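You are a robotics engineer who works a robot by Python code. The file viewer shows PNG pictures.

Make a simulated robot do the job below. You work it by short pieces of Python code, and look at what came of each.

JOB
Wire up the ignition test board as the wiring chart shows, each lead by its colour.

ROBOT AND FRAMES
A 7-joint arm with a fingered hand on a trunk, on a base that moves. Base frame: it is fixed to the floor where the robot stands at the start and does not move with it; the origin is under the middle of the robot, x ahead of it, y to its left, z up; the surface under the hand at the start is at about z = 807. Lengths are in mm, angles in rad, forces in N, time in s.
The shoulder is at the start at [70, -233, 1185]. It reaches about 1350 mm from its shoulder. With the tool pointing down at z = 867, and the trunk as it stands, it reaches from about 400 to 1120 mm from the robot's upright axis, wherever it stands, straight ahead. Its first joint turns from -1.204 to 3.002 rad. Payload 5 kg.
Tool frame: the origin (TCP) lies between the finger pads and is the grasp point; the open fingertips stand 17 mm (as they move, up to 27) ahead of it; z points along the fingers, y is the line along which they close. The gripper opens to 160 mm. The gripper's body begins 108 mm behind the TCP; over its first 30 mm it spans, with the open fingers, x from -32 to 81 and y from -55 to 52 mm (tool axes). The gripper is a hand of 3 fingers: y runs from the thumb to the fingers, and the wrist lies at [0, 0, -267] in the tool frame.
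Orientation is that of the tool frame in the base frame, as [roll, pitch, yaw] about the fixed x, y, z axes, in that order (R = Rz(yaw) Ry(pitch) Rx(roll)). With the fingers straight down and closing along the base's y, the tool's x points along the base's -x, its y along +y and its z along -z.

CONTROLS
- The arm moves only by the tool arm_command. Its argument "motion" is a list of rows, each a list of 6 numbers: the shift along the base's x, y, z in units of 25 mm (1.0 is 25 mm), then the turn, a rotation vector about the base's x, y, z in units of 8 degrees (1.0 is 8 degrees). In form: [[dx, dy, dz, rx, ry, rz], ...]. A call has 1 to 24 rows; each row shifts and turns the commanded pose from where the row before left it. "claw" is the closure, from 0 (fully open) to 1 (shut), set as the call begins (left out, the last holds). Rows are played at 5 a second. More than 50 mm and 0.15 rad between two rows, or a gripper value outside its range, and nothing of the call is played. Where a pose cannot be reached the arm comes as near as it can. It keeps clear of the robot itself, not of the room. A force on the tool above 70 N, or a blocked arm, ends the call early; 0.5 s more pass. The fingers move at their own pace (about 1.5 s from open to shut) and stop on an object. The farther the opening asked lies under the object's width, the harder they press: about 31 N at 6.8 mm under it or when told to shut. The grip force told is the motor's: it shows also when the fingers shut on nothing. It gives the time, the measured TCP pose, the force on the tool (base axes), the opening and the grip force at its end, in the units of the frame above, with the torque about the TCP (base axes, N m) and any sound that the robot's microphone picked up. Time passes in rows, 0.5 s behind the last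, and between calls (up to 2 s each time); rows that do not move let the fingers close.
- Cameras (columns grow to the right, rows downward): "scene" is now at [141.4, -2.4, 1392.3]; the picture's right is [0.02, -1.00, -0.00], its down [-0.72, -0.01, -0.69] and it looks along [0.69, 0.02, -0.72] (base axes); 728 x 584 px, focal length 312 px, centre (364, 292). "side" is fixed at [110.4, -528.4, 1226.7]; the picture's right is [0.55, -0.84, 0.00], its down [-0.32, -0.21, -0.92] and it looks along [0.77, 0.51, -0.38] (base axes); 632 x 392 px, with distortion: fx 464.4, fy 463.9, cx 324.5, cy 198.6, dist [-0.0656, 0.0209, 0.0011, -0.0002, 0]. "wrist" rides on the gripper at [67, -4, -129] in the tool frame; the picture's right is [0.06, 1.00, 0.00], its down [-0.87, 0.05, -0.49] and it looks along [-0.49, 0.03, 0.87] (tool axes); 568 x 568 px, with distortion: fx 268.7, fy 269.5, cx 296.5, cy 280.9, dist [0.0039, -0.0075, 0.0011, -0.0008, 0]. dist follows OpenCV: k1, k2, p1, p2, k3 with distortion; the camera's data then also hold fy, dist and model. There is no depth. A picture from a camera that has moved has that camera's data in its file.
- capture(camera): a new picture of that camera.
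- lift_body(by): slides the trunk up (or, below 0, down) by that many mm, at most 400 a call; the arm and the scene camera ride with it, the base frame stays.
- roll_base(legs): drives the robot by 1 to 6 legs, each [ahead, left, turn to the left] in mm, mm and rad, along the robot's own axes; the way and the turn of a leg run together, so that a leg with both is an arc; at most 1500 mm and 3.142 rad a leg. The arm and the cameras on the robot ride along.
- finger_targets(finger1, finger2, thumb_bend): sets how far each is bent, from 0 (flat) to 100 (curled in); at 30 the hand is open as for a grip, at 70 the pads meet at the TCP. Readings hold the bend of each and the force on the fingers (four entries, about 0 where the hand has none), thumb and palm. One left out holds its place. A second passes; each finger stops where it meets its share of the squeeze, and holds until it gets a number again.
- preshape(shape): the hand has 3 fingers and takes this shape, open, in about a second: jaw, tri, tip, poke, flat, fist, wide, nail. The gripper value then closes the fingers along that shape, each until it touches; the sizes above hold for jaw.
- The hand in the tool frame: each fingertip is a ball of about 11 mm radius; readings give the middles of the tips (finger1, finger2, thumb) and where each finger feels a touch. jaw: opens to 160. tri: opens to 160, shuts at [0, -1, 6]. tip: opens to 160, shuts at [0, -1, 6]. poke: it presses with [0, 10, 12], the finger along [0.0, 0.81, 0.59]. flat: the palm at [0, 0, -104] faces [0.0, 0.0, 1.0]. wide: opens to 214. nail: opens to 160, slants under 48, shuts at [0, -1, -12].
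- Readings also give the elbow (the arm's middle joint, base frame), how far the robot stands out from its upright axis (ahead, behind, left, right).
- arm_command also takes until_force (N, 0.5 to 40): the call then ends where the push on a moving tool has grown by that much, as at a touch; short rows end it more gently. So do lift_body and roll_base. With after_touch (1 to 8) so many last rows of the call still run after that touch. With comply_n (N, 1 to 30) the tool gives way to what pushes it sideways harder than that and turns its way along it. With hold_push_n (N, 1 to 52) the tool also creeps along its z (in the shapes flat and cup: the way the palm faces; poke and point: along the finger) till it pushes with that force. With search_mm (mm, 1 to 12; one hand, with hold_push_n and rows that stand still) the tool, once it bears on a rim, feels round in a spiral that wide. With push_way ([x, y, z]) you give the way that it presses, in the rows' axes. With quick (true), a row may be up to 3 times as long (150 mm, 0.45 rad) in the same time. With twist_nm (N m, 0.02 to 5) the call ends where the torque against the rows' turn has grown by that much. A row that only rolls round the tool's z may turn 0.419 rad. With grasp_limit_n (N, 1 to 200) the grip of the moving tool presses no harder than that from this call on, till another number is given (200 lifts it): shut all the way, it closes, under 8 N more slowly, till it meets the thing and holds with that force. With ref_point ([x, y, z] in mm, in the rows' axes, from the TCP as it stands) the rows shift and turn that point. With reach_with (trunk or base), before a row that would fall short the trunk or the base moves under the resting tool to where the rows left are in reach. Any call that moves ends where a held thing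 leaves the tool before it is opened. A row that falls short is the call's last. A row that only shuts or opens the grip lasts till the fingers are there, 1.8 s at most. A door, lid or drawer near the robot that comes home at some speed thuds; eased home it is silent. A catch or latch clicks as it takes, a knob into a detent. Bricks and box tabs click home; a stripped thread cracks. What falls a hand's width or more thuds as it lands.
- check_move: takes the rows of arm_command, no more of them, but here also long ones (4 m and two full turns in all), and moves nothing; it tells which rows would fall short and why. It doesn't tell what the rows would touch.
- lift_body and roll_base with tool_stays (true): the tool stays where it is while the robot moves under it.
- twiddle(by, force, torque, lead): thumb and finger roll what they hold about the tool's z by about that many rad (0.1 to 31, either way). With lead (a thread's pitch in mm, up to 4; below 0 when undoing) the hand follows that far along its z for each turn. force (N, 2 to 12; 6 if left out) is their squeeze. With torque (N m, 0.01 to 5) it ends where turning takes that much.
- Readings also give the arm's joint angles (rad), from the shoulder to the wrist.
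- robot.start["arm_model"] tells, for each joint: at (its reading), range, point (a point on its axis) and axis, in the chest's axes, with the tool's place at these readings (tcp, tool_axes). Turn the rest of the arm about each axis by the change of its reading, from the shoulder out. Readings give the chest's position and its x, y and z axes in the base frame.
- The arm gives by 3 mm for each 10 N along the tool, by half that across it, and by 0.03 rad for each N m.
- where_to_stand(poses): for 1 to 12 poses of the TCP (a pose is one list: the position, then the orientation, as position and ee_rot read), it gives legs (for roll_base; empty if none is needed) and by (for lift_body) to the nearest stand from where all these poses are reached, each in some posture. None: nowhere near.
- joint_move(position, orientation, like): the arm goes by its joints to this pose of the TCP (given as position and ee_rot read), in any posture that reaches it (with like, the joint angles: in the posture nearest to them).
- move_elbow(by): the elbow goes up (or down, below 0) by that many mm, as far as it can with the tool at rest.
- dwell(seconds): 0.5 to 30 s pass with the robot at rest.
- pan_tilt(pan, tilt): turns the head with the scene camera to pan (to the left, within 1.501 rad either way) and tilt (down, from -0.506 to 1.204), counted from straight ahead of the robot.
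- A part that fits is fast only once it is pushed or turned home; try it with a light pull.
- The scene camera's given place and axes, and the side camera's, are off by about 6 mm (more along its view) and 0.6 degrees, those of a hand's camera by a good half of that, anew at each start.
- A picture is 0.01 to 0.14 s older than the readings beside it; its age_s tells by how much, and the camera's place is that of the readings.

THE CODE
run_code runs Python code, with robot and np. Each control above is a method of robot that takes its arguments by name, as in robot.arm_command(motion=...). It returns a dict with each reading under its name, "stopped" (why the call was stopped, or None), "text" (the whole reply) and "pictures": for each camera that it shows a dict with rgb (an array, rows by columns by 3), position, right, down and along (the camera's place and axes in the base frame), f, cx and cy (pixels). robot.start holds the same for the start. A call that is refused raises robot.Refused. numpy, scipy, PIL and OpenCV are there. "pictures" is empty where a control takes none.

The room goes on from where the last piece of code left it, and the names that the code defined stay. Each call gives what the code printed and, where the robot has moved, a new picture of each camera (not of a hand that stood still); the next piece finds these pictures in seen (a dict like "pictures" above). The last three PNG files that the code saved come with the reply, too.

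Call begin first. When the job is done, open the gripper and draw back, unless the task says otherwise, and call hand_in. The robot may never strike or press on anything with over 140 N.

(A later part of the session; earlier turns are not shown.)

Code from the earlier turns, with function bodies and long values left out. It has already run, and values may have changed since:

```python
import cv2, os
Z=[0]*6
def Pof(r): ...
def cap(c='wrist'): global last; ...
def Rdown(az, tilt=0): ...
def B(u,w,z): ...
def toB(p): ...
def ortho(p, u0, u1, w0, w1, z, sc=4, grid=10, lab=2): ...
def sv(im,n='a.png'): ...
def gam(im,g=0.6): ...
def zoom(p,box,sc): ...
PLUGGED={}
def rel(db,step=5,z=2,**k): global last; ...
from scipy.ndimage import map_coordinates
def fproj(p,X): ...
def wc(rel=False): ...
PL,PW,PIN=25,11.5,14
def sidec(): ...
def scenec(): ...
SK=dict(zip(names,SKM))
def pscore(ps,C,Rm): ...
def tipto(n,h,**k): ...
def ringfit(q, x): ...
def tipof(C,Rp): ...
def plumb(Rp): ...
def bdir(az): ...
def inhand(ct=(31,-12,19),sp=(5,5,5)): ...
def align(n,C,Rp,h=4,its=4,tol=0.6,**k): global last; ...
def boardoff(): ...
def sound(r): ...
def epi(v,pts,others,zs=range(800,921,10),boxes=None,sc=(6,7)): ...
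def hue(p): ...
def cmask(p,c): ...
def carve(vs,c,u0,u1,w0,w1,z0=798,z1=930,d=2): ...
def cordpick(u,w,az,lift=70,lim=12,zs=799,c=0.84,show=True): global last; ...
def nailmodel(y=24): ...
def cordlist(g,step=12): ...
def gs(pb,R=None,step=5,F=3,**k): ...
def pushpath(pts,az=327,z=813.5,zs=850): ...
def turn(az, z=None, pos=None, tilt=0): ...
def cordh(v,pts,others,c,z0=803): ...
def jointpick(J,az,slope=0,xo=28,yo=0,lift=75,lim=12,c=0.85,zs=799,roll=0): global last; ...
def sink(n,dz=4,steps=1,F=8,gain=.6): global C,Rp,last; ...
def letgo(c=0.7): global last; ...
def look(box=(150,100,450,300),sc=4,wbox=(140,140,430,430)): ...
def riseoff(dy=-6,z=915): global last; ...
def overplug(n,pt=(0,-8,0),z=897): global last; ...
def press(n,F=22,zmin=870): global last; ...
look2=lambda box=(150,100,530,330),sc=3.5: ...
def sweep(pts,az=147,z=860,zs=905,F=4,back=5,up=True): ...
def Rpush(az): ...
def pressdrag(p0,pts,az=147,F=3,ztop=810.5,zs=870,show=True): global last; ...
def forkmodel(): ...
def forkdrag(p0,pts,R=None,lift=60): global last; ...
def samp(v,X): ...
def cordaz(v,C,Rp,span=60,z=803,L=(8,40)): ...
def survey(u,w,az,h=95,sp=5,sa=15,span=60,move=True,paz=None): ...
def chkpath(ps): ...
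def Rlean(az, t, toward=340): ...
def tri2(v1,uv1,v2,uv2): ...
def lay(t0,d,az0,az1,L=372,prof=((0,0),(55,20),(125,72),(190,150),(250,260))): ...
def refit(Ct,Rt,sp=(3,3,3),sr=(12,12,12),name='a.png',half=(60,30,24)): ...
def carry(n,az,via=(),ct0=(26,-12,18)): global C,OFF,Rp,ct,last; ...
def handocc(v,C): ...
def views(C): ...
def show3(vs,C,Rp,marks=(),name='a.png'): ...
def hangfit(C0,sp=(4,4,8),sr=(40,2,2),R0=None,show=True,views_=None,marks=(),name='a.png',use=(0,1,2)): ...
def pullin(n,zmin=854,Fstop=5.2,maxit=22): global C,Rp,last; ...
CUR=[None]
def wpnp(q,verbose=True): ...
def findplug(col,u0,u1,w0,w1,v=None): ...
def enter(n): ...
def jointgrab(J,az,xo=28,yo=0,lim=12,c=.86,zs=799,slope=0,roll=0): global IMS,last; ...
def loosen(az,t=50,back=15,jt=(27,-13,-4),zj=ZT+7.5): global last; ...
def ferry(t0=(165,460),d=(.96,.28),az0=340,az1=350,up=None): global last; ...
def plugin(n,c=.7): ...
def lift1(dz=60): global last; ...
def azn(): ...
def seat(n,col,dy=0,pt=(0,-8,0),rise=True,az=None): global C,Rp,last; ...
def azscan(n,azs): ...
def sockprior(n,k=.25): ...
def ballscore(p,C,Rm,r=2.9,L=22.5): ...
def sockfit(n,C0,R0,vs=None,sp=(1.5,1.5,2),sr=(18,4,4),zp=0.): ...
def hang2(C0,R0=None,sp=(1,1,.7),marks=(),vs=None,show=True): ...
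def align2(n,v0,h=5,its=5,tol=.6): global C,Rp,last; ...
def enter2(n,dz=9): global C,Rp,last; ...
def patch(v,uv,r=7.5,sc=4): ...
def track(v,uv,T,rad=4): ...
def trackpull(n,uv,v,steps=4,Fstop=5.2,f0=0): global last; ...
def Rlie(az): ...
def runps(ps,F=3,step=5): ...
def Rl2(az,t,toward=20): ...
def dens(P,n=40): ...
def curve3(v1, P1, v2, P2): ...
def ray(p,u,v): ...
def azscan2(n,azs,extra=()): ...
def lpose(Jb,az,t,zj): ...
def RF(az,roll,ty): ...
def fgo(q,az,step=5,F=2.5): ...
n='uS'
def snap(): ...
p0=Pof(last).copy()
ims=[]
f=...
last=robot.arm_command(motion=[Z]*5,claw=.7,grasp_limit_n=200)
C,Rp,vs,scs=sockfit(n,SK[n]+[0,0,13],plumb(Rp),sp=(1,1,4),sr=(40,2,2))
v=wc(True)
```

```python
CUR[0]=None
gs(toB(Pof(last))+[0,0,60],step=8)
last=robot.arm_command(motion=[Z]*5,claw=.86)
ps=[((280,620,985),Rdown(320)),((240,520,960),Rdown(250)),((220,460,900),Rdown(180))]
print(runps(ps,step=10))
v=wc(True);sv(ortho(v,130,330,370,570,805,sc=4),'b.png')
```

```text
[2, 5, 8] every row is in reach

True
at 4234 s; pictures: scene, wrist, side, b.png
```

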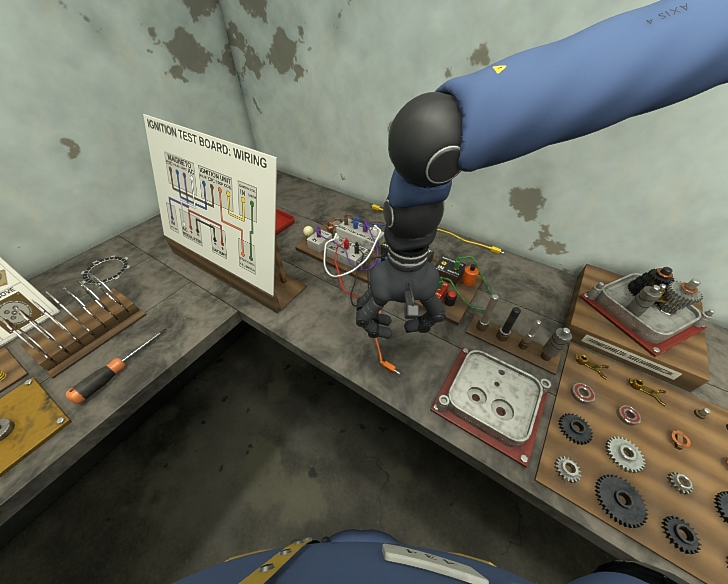

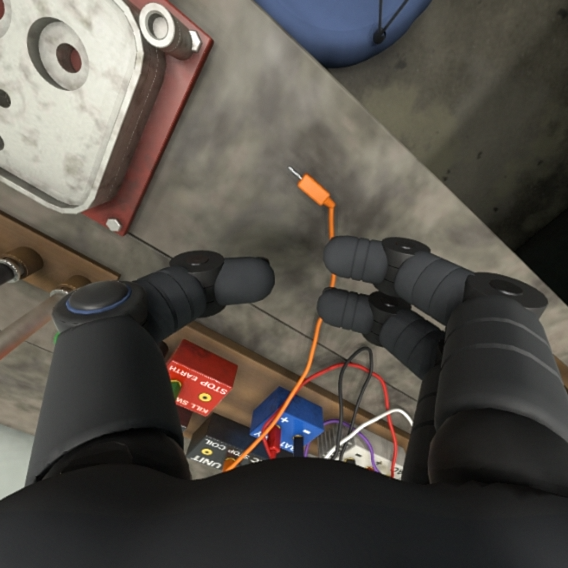

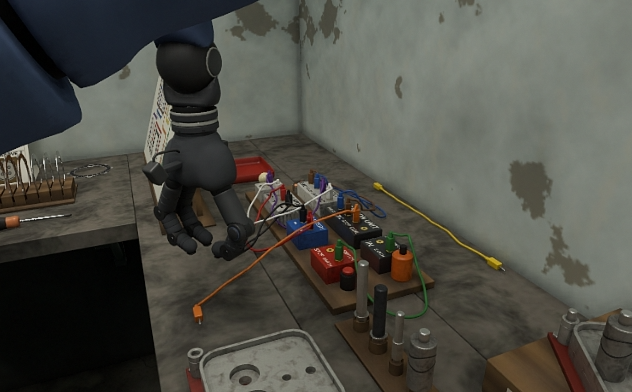

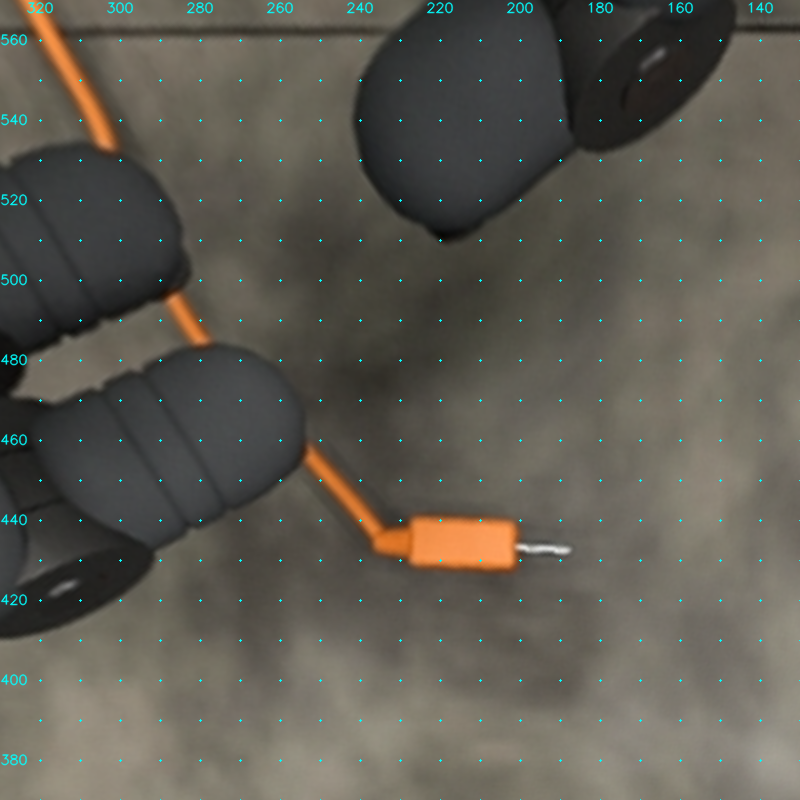

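```python
gs((250,452,896),Rdown(183),step=6)
J,a=survey(214,434.5,235,sp=3,sa=8,move=False,paz=235,span=140)
v1=wc(True);v2=sidec()
def trace(v,pts,r=4):
    # snap the points sideways onto the most orange spot
    im=v['rgb'].astype(float);m=im[...,0]-im[...,2];out=[];pts=np.array(pts,float)
    for i,p in enumerate(pts):
        t=pts[min(i+1,len(pts)-1)]-pts[max(i-1,0)];t/=np.linalg.norm(t);nn=np.array([-t[1],t[0]]);s=np.linspace(-r,r,41)
        q=p+s[:,None]*nn;w=map_coordinates(m,[q[:,1],q[:,0]],order=1);w=np.maximum(w-(w.max()+w.min())/2,0);out.append((q*w[:,None]).sum(0)/w.sum())
    return np.array(out)
d=np.array([-np.cos(np.radians(a-57)),-np.cos(np.radians(a-327)),0])
P1=trace(v1,[fproj(v1,B(*(np.r_[J[:2],804]+d*s))) for s in (4,14,24,34,44,54,64)],7)
P2=trace(v2,[(199,305.5),(204,301),(210,295),(216,290),(224,283),(232,277.5),(240,273)],3)
X=curve3(v1,P1,v2,P2)
im=zoom(v2,(180,255,260,335),8)
for p_ in P2: cv2.circle(im,(int((p_[0]+.5-180)*8),int((p_[1]+.5-255)*8)),3,(0,255,255),-1)
sv(im,'b.png')
```

```text
C [214.06 434.64 805.88] az 234.5 pitch -1.2 roll 5.5 tip [187.59 433.51 806.42] [6.88, 6.88, 6.88]
J [236.54 435.61 805.43] cord az 185.1 score 132
[295.8 198.6] [198.5 305. ] [238.26 439.71 802.88] [0.0, 0.0]
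[295.9 210.7] [202.6 301. ] [244.53 447.18 804.15] [0.0, 0.0]
[296.6 222.4] [206.6 297.9] [251.53 454.62 803.53] [0.0, 0.0]
[297.1 233.5] [210.7 294.9] [258.48 462.27 802.84] [0.0, 0.0]
[297.9 244.2] [214.3 291.9] [265.65 469.6  802.18] [0.1, 0.1]
[299.1 254.5] [217.9 289. ] [273.24 476.96 801.29] [0.1, 0.1]
[299.8 264.3] [221.6 286. ] [280.48 484.53 800.78] [0.1, 0.1]
at 4236 s; pictures: scene, wrist, side, a.png, b.png
```

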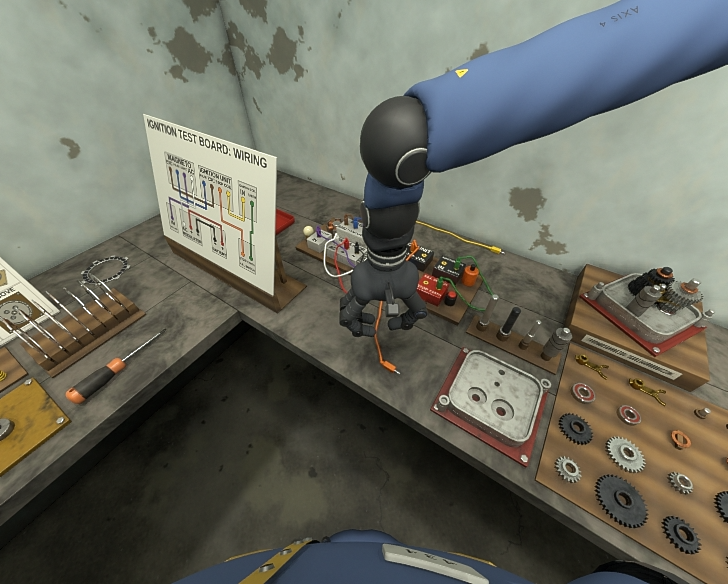

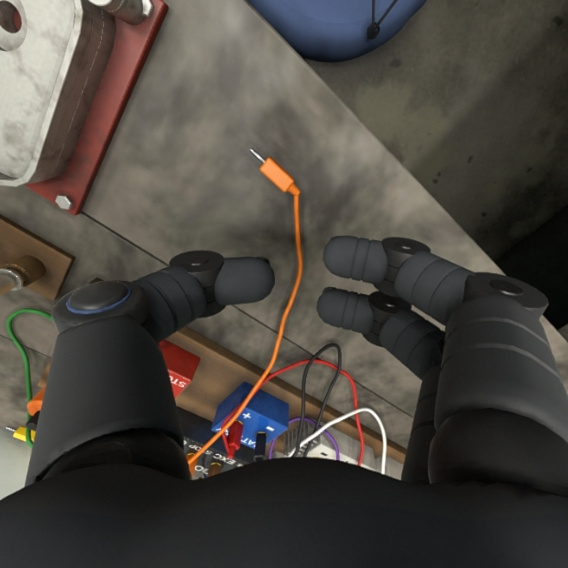

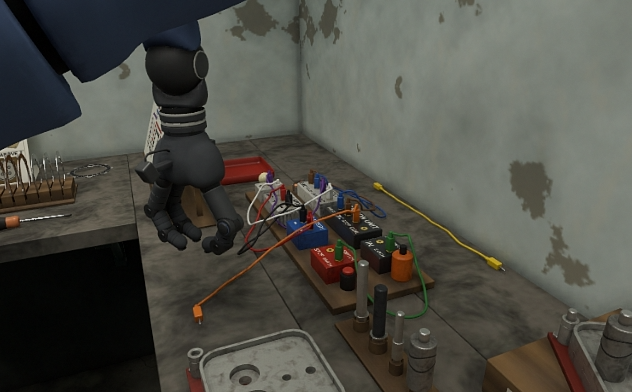

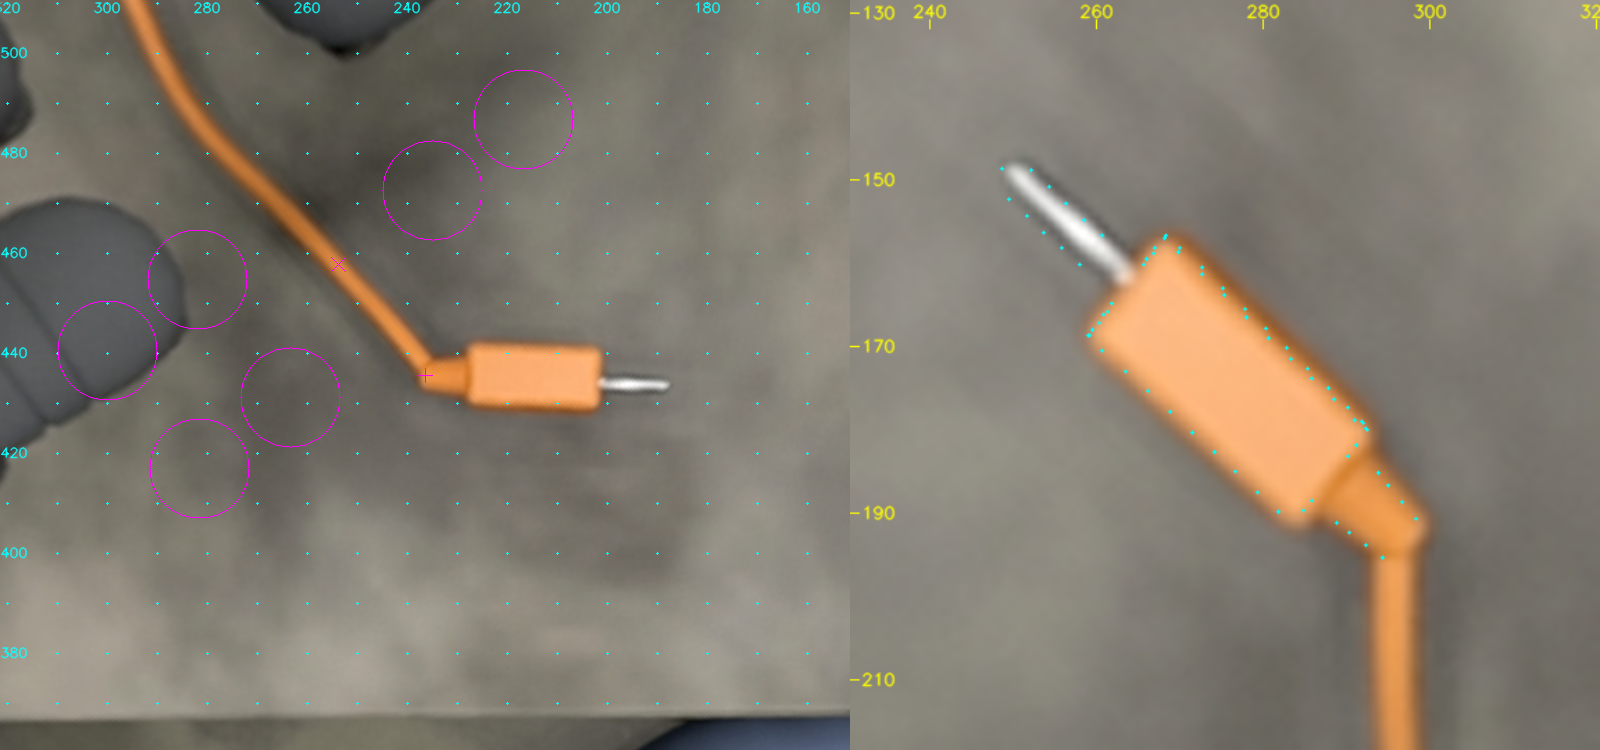

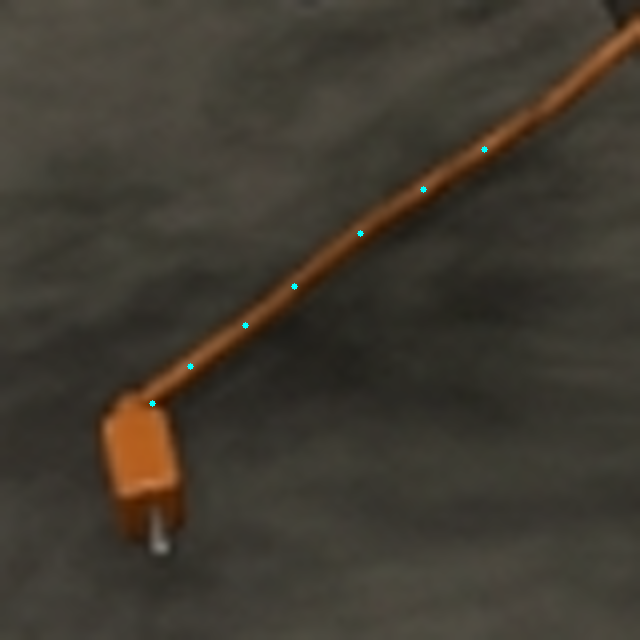

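```python
J=np.array([235.6,435.9,805.4]);a=188
z=jointgrab(J,a)
t=np.array(last['fingertips'])
if t[0][1]-t[2][1]>13: lift1(70)
```

```text
[(83.3, 'gearcase', 'th1'), (109.9, 'base', 'th1'), (122.3, 'kill', 'th1')]
t 4245.1 pos [521.3, -36.3, 798.3] rot [3.14, 0.002, -3.0] F [-0.3, -1.1, 2.2] T [-0.01, 0.0, -0.05] w 22.5 gf 0.1 stop stopped in row 17: the force on the tool changed by as much as was asked; the commanded pose now lies on the row's line, as far along as the tool got
[0.5, 0.0, 0.0, 0.0, 2.7, 0.0] [[14.8, 4.7, -12.2], [-14.7, 4.2, -12.3], [-1.0, -10.1, -12.9]]
t 4252.8 pos [521.3, -35.7, 868.7] rot [3.14, 0.0, -3.0] F [-0.6, -0.8, 0.0] T [0.0, 0.01, 0.0] w 0.0 gf 20.0 stop None
at 4253 s; pictures: scene, wrist, side, b.png
```

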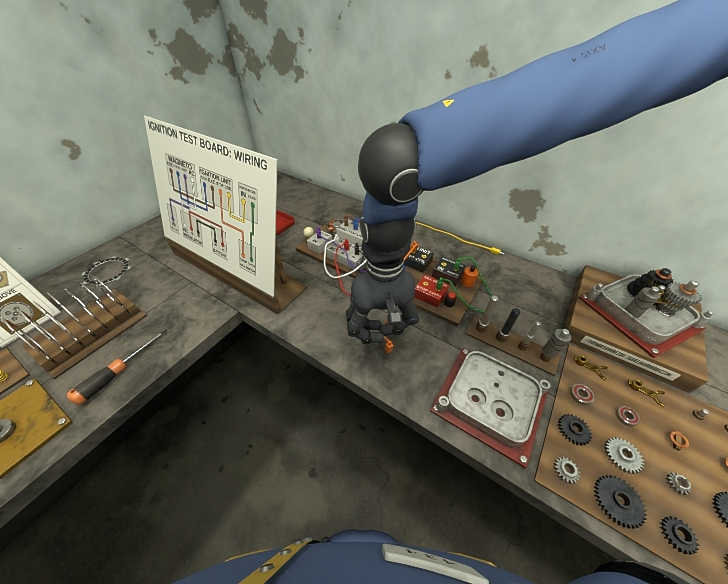

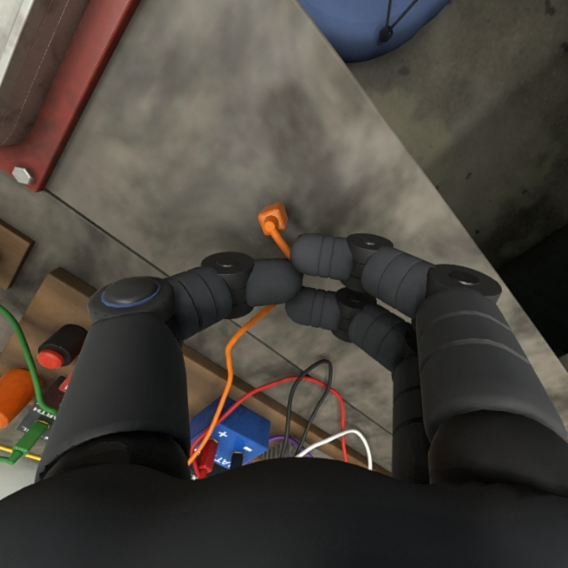

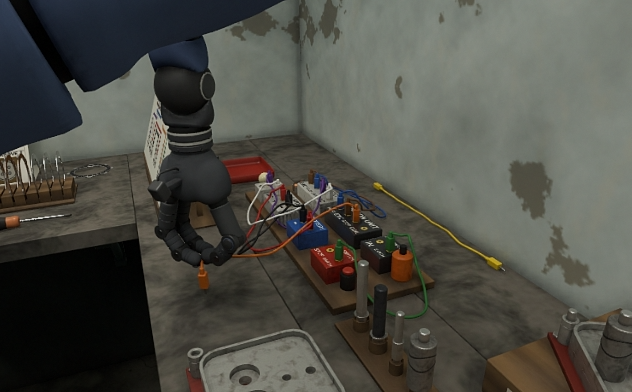

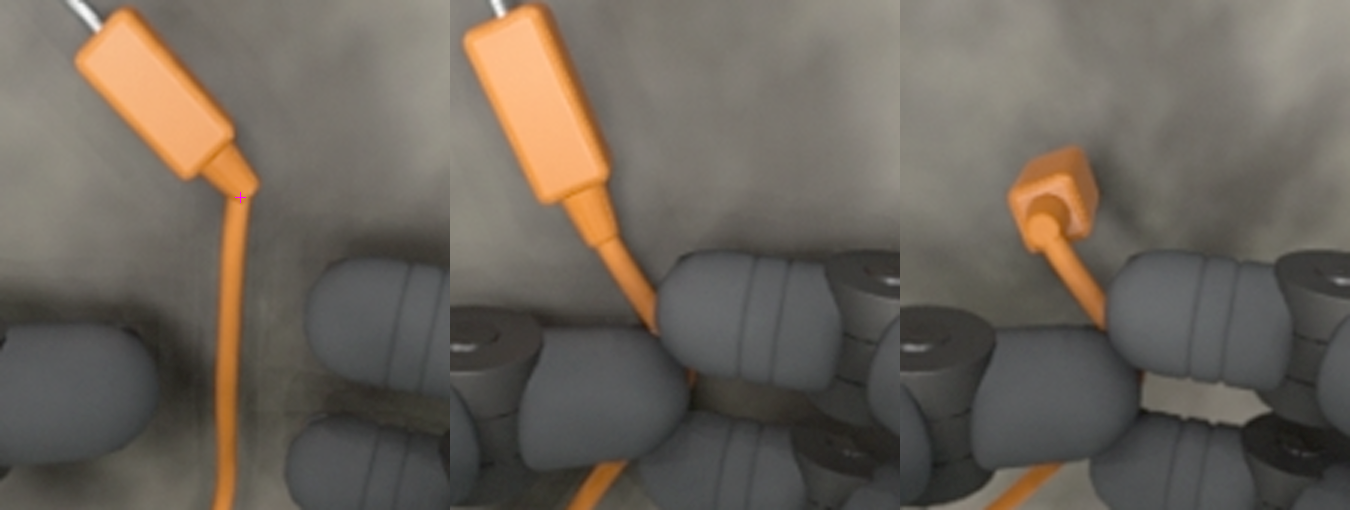

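```python
n='kS';CUR[0]=n
ps=[((262,490,915),Rdown(215)),((262,530,940),Rdown(260)),((255,580,955),Rdown(290))]
print(runps(ps));last=robot.dwell(seconds=1.5)
look2((170,150,450,330),4)
```

```text
[1, 3, 5] every row is in reach

True
at 4267 s; pictures: scene, wrist, side, b.png
```

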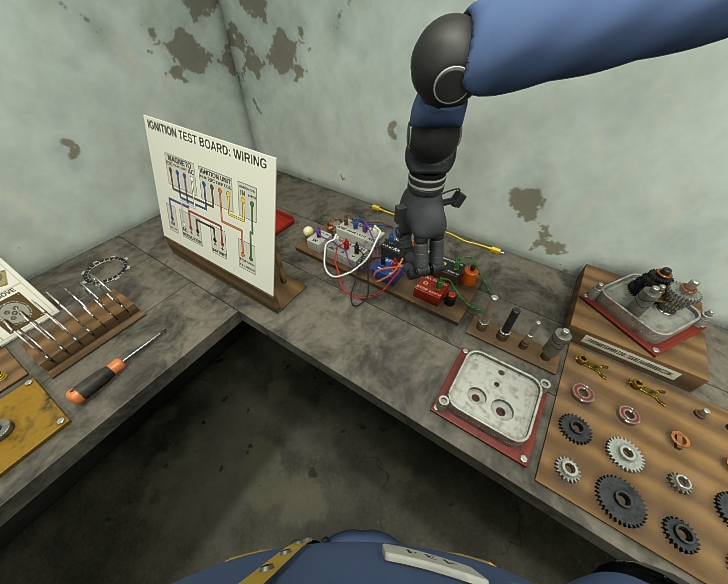

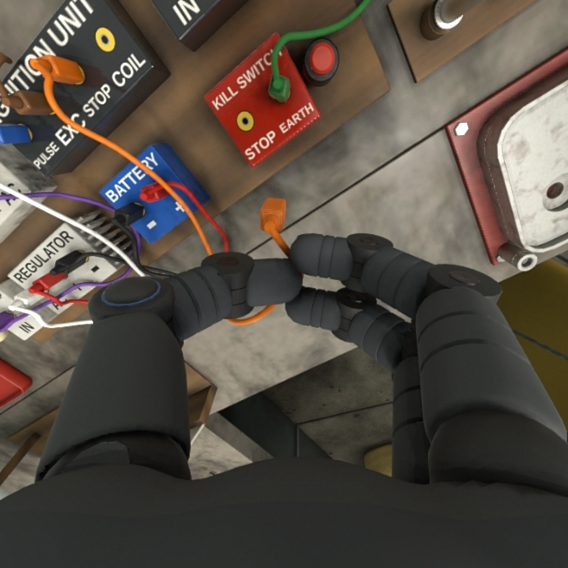

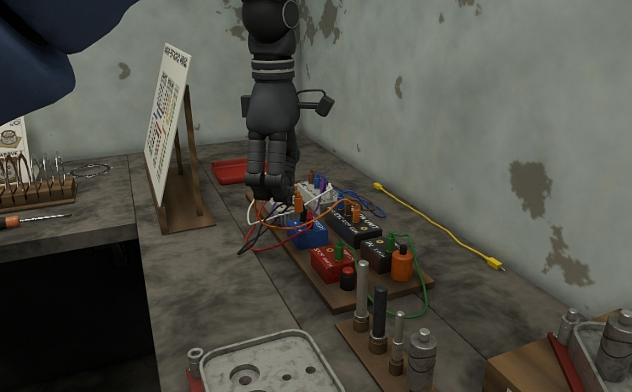

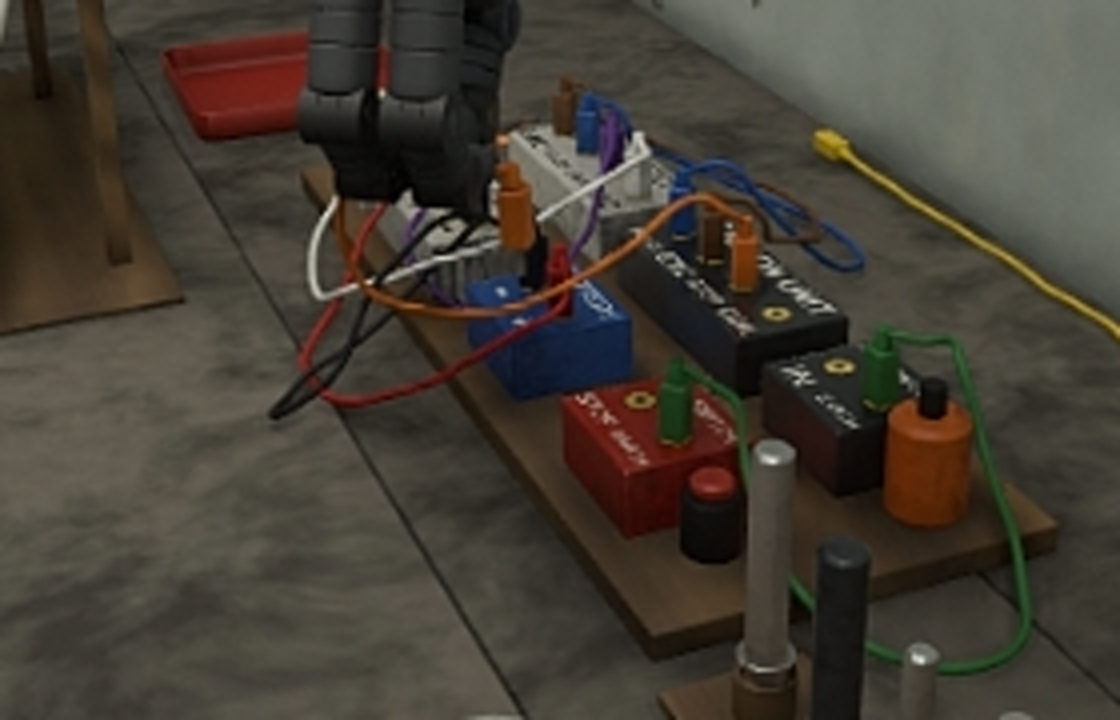

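```python
ok=carry(n,277,ct0=(25,-16,15))
if ok:
    C,Rp=align(n,C,Rp,h=5)
    last=robot.dwell(seconds=2)
    C,Rp,vs=hangfit(C,R0=plumb(Rp),sp=(1.5,1.5,2),sr=(15,.7,.7),marks=[SK[n]])
    print(toB(C-SK[n]-[0,0,PL/2+PIN]), toB(tipof(C,Rp)-SK[n]))
```

```text
C [249.14 610.98 940.33] axis [-0.   -0.02 -1.  ] [2.46, 2.46] tool [ 27.6 -13.8  14.2]
in tool [ 27.59 -13.79  14.19]
[(9.3, 'kill', 'f1_0'), (14.0, 'plug_kE', 'f1_0'), (31.7, 'plug_b+', 'th1')] [(16.8, 'kill', 'f1_0'), (25.3, 'plug_kE', 'f1_0')]
C [248.68 666.3  888.59] axis [-0.01 -0.02 -1.  ] [2.73, 2.73] tool [ 27.6 -16.1  14.2]
in tool [ 27.56 -16.11  14.19]
C [247.3  664.68 878.95] axis [-0.01 -0.01 -1.  ] [2.74, 2.74] tool [ 28.1 -15.7  13.5]
  err [ 0.3  -0.51  5.75]
C [247.58 664.89 878.59] axis [-0.01 -0.01 -1.  ] [2.88, 2.88] tool [ 28.  -16.1  13.9]
[ 0.57 -0.31  5.39] [ 0.33 -0.48  5.39]
at 4287 s; pictures: scene, wrist, side, a.png
```

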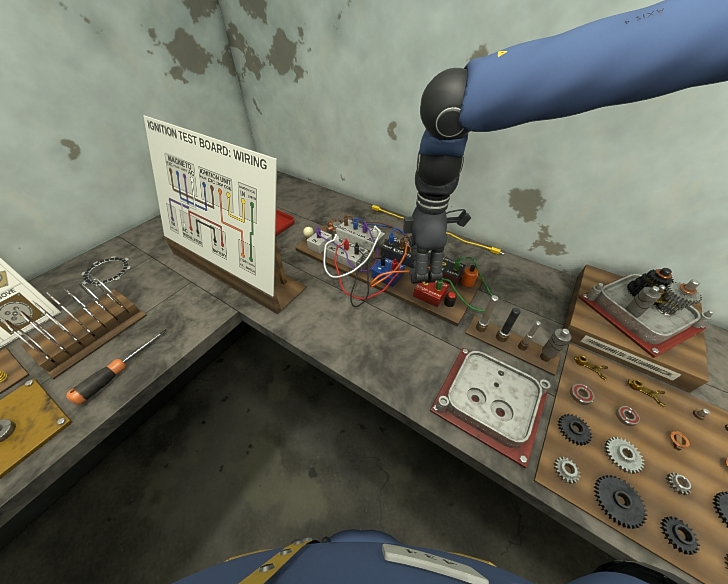

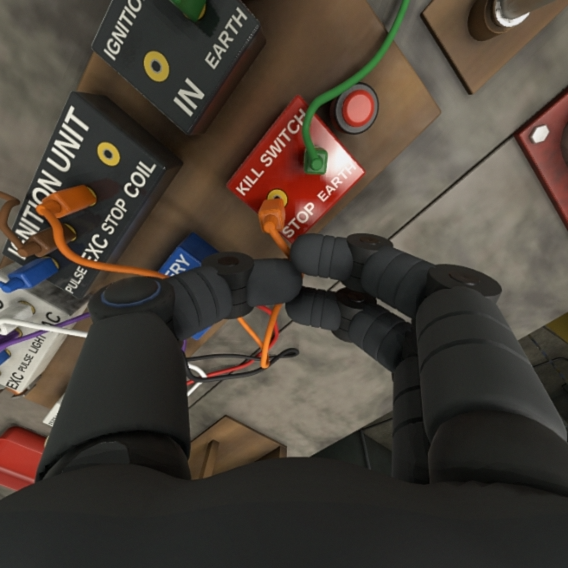

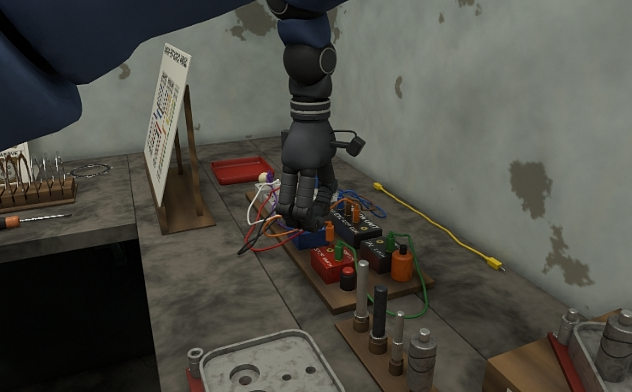

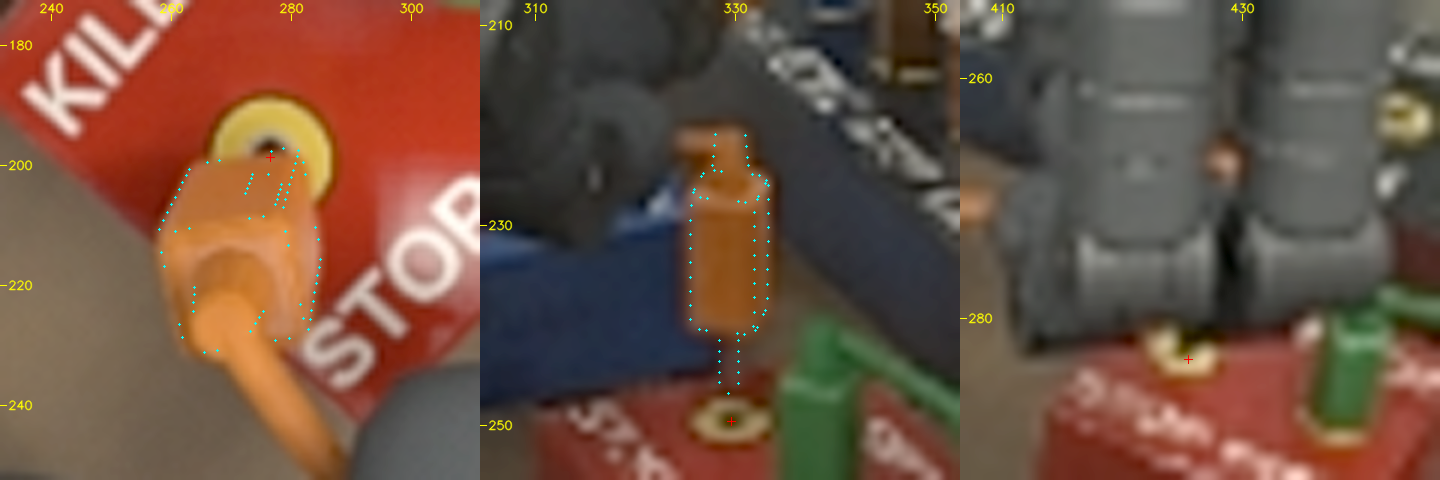

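```python
print(enter(n))
v=wpnp(wc(),False);top=C-Rp[:,0]*22.5;uv=fproj(v,top);print(uv,toB(top-SK[n]))
im=zoom(v,(242,180,312,270),9)
for p_,col in((uv,(255,0,0)),(fproj(v,SK[n]+[0,0,47.5]),(0,255,0))): cv2.drawMarker(im,(int((p_[0]+.5-242)*9),int((p_[1]+.5-180)*9)),col,0,15)
sv(im,'b.png')
```

```text
TCP [257.11 635.6  888.1 ] F [ 0.94 -0.02 -0.4 ] None
C [246.21 665.05 874.39] axis [-0.02 -0.02 -1.  ] [2.78, 2.78] tool [ 27.3 -15.6  13.6]
   top err [-0.34  0.37] tip err [-1.33 -0.75  1.2 ]
TCP [256.54 636.56 883.9 ] F [-0.03  0.5   0.9 ] None
C [246.34 665.29 872.35] axis [-0.   -0.02 -1.  ] [3.16, 3.16] tool [ 26.3 -15.5  11.4]
   top err [-0.6   0.47] tip err [-0.75 -0.35 -0.85]
TCP [257.   635.07 881.3 ] F [-0.36 -0.    0.8 ] None
C [246.63 664.76 872.39] axis [ 0.01 -0.   -1.  ] [3.17, 3.15] tool [ 27.  -16.2   8.8]
   top err [-0.57 -0.42] tip err [-0.14 -0.45 -0.82]
entered True
True
[268.17 230.37] [-0.57 -0.42 48.18]
at 4291 s; pictures: scene, wrist, side, a.png, b.png
```

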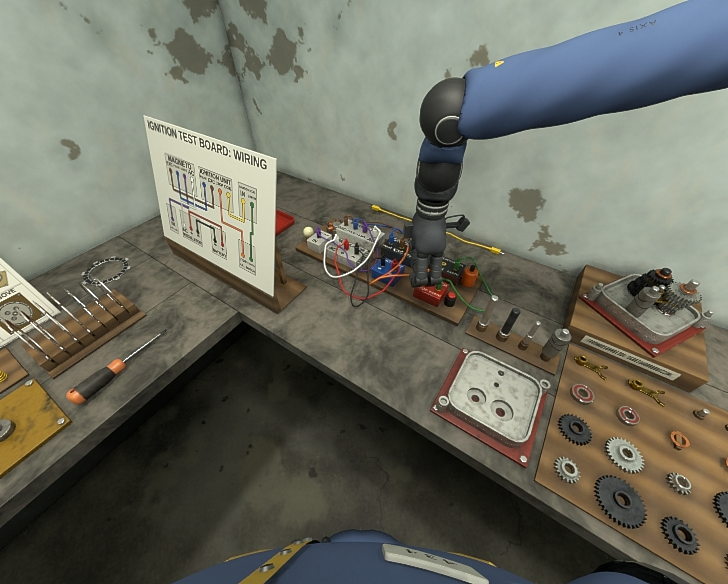

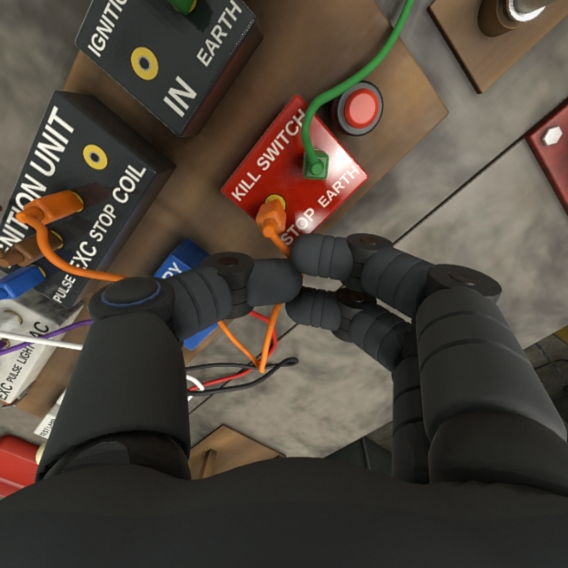

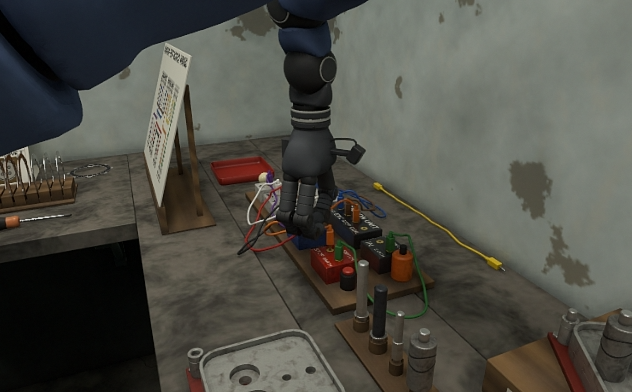

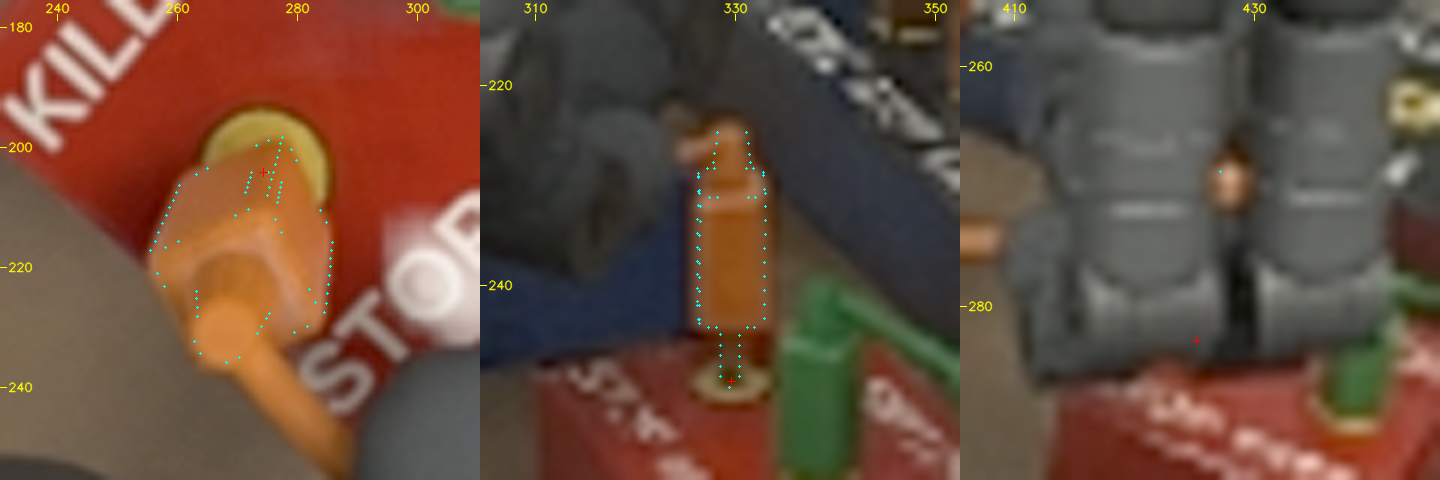

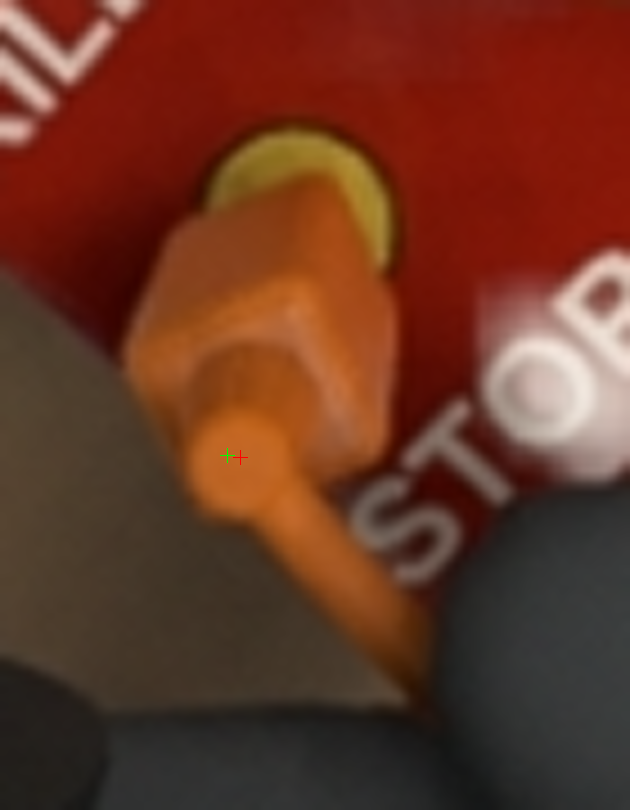

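```python
uv=np.array([268.2,230.8])
uv,v,fz=trackpull(n,uv,v,steps=6)
```

```text
z 875.6 F [-0.3 -0.2  0.4] top [ 0.2 -1.3] uv [268.16 234.73] ncc 0.98
z 874.2 F [-0.2  0.2  0.4] top [-0.8 -0.4] uv [269.11 238.33] ncc 0.99
z 872.5 F [ 0.1 -0.   0.8] top [-0.7 -0.7] uv [270.39 243.25] ncc 0.98
z 868.8 F [-0.1  0.3  1.1] top [ 0.7 -1.9] uv [272.   249.82] ncc 0.99
z 868.3 F [-0.3 -0.5  2.2] top [ 0.2 -0.8] uv [272.62 253.42] ncc 0.97
z 865.1 F [ 0.  -0.9  3.8] top [-0.7  0.5] uv [272.91 254.05] ncc 0.99
at 4299 s; pictures: scene, wrist, side, a.png
```

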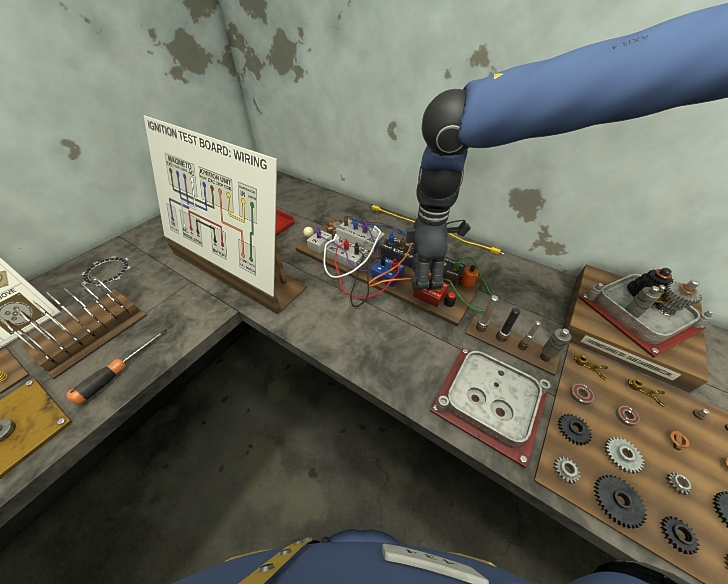

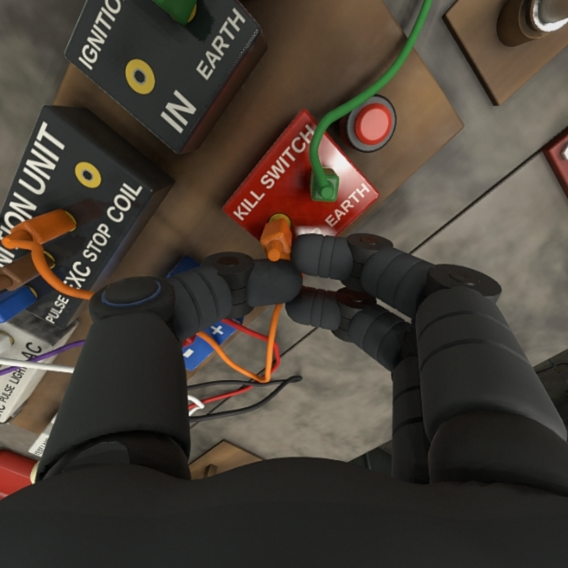

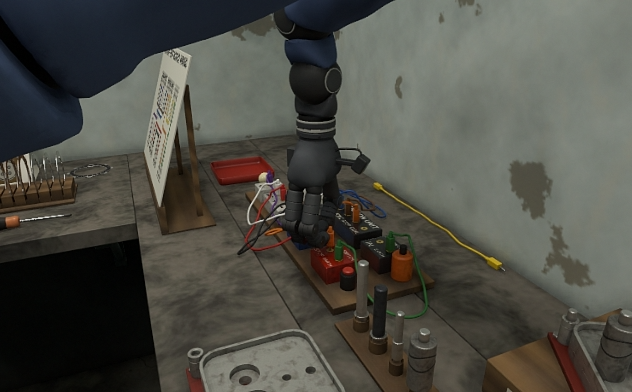

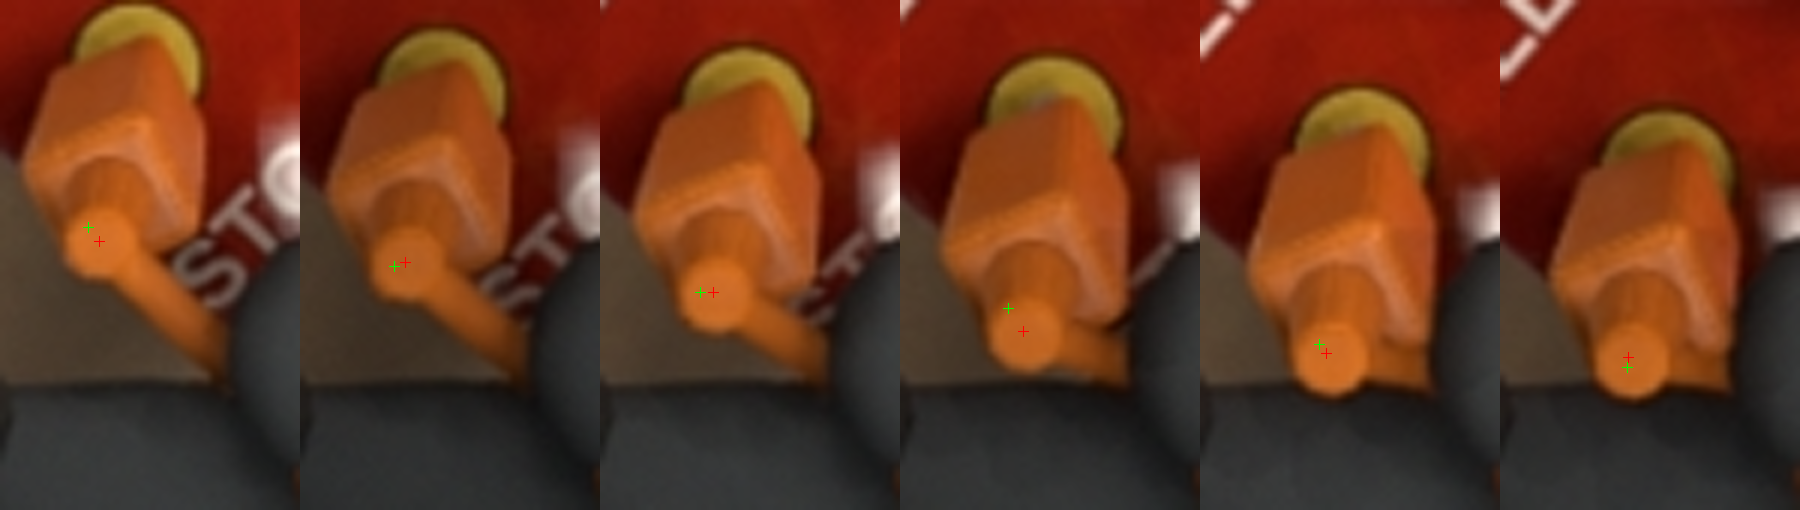

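```python
uv,v,fz=trackpull(n,uv,v,steps=2,f0=fz)
vs=views(SK[n]+[0,0,20])
C,Rp,_,scs=sockfit(n,SK[n]+[0,0,20.5],plumb(Rp),vs=vs,sp=(1,1,2.5),sr=(15,3,3))
print(toB(C),toB(Rp[:,0]),scs,'top',toB(C-Rp[:,0]*22.5-SK[n]),'tip',toB(C+Rp[:,0]*26.5-SK[n]))
show3(vs,C,Rp,[SK[n]],'c.png')
```

```text
z 861.8 F [ 0.  -0.3  2.6] top [-1.6 -1.4] uv [276.83 258.97] ncc 0.90
z 860.6 F [ 0.1 -0.6  4.4] top [ 0.5 -1.1] uv [276.46 261.25] ncc 0.99
[247.12 664.17 867.28] [-0.01  0.04 -1.  ] [3.55, 3.55] top [ 0.25 -1.94 43.06] tip [-0.04  0.06 -5.9 ]
at 4301 s; pictures: scene, wrist, side, a.png, c.png
```

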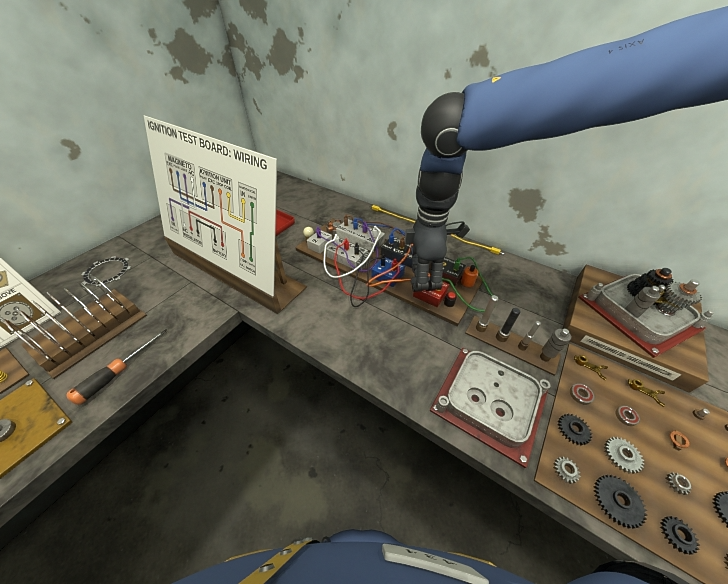

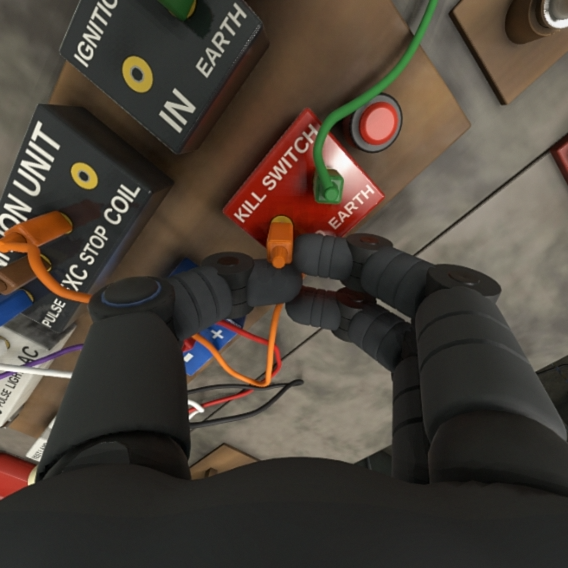

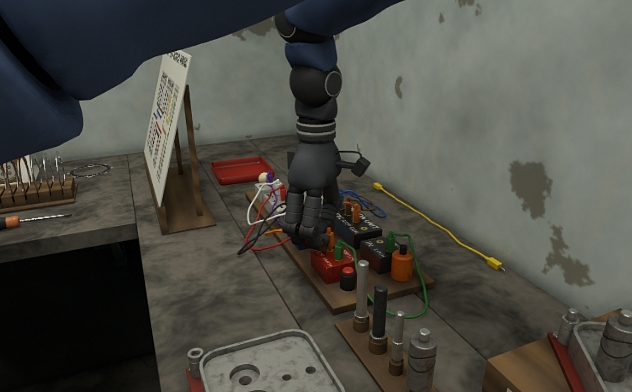

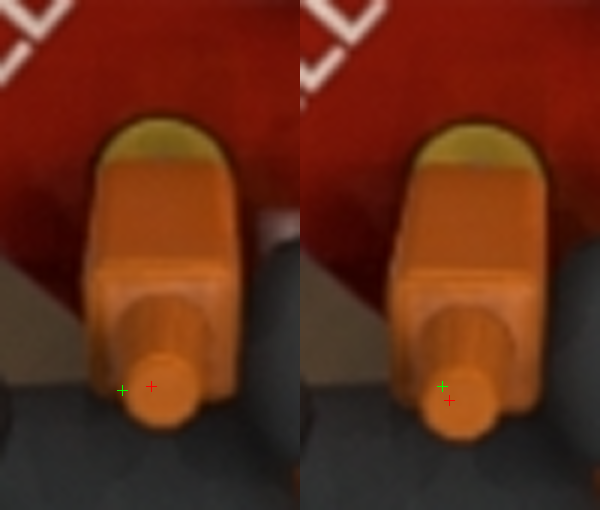

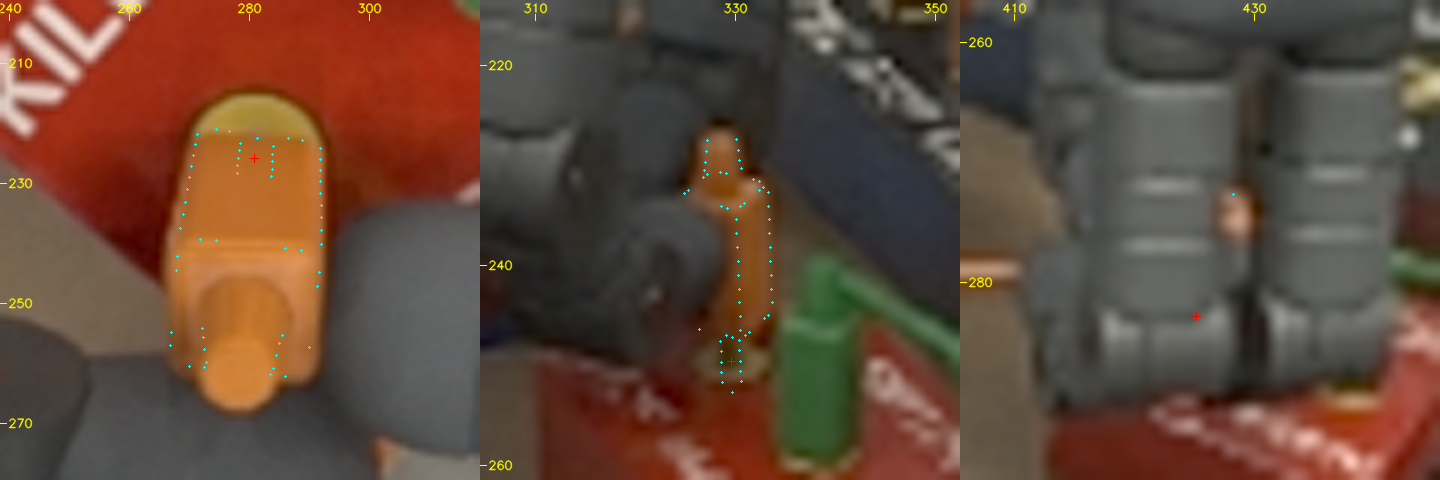

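```python
letgo(.75);sv(gam(zoom(cap(),(120,160,420,420),3),.7),'b.png')
```

```text
t 4302.0 pos [677.3, -134.2, 863.9] rot [3.139, 0.003, -1.451] F [-0.1, 0.3, 0.3] T [-0.03, -0.01, 0.04] w 0.0 gf 13.4 stop None
t 4304.4 pos [677.4, -134.1, 863.9] rot [3.139, 0.003, -1.451] F [-0.1, -0.4, 0.4] T [-0.01, -0.02, -0.05] w 40.0 gf 0.0 stop None
[[14.9, 30.4, -11.6], [-15.1, 30.9, -13.0], [-0.1, -32.5, -14.3]] [0.1, 0.1, 0.0, 0.1, 0.0, 0.0]
at 4304 s; pictures: scene, wrist, side, b.png
```

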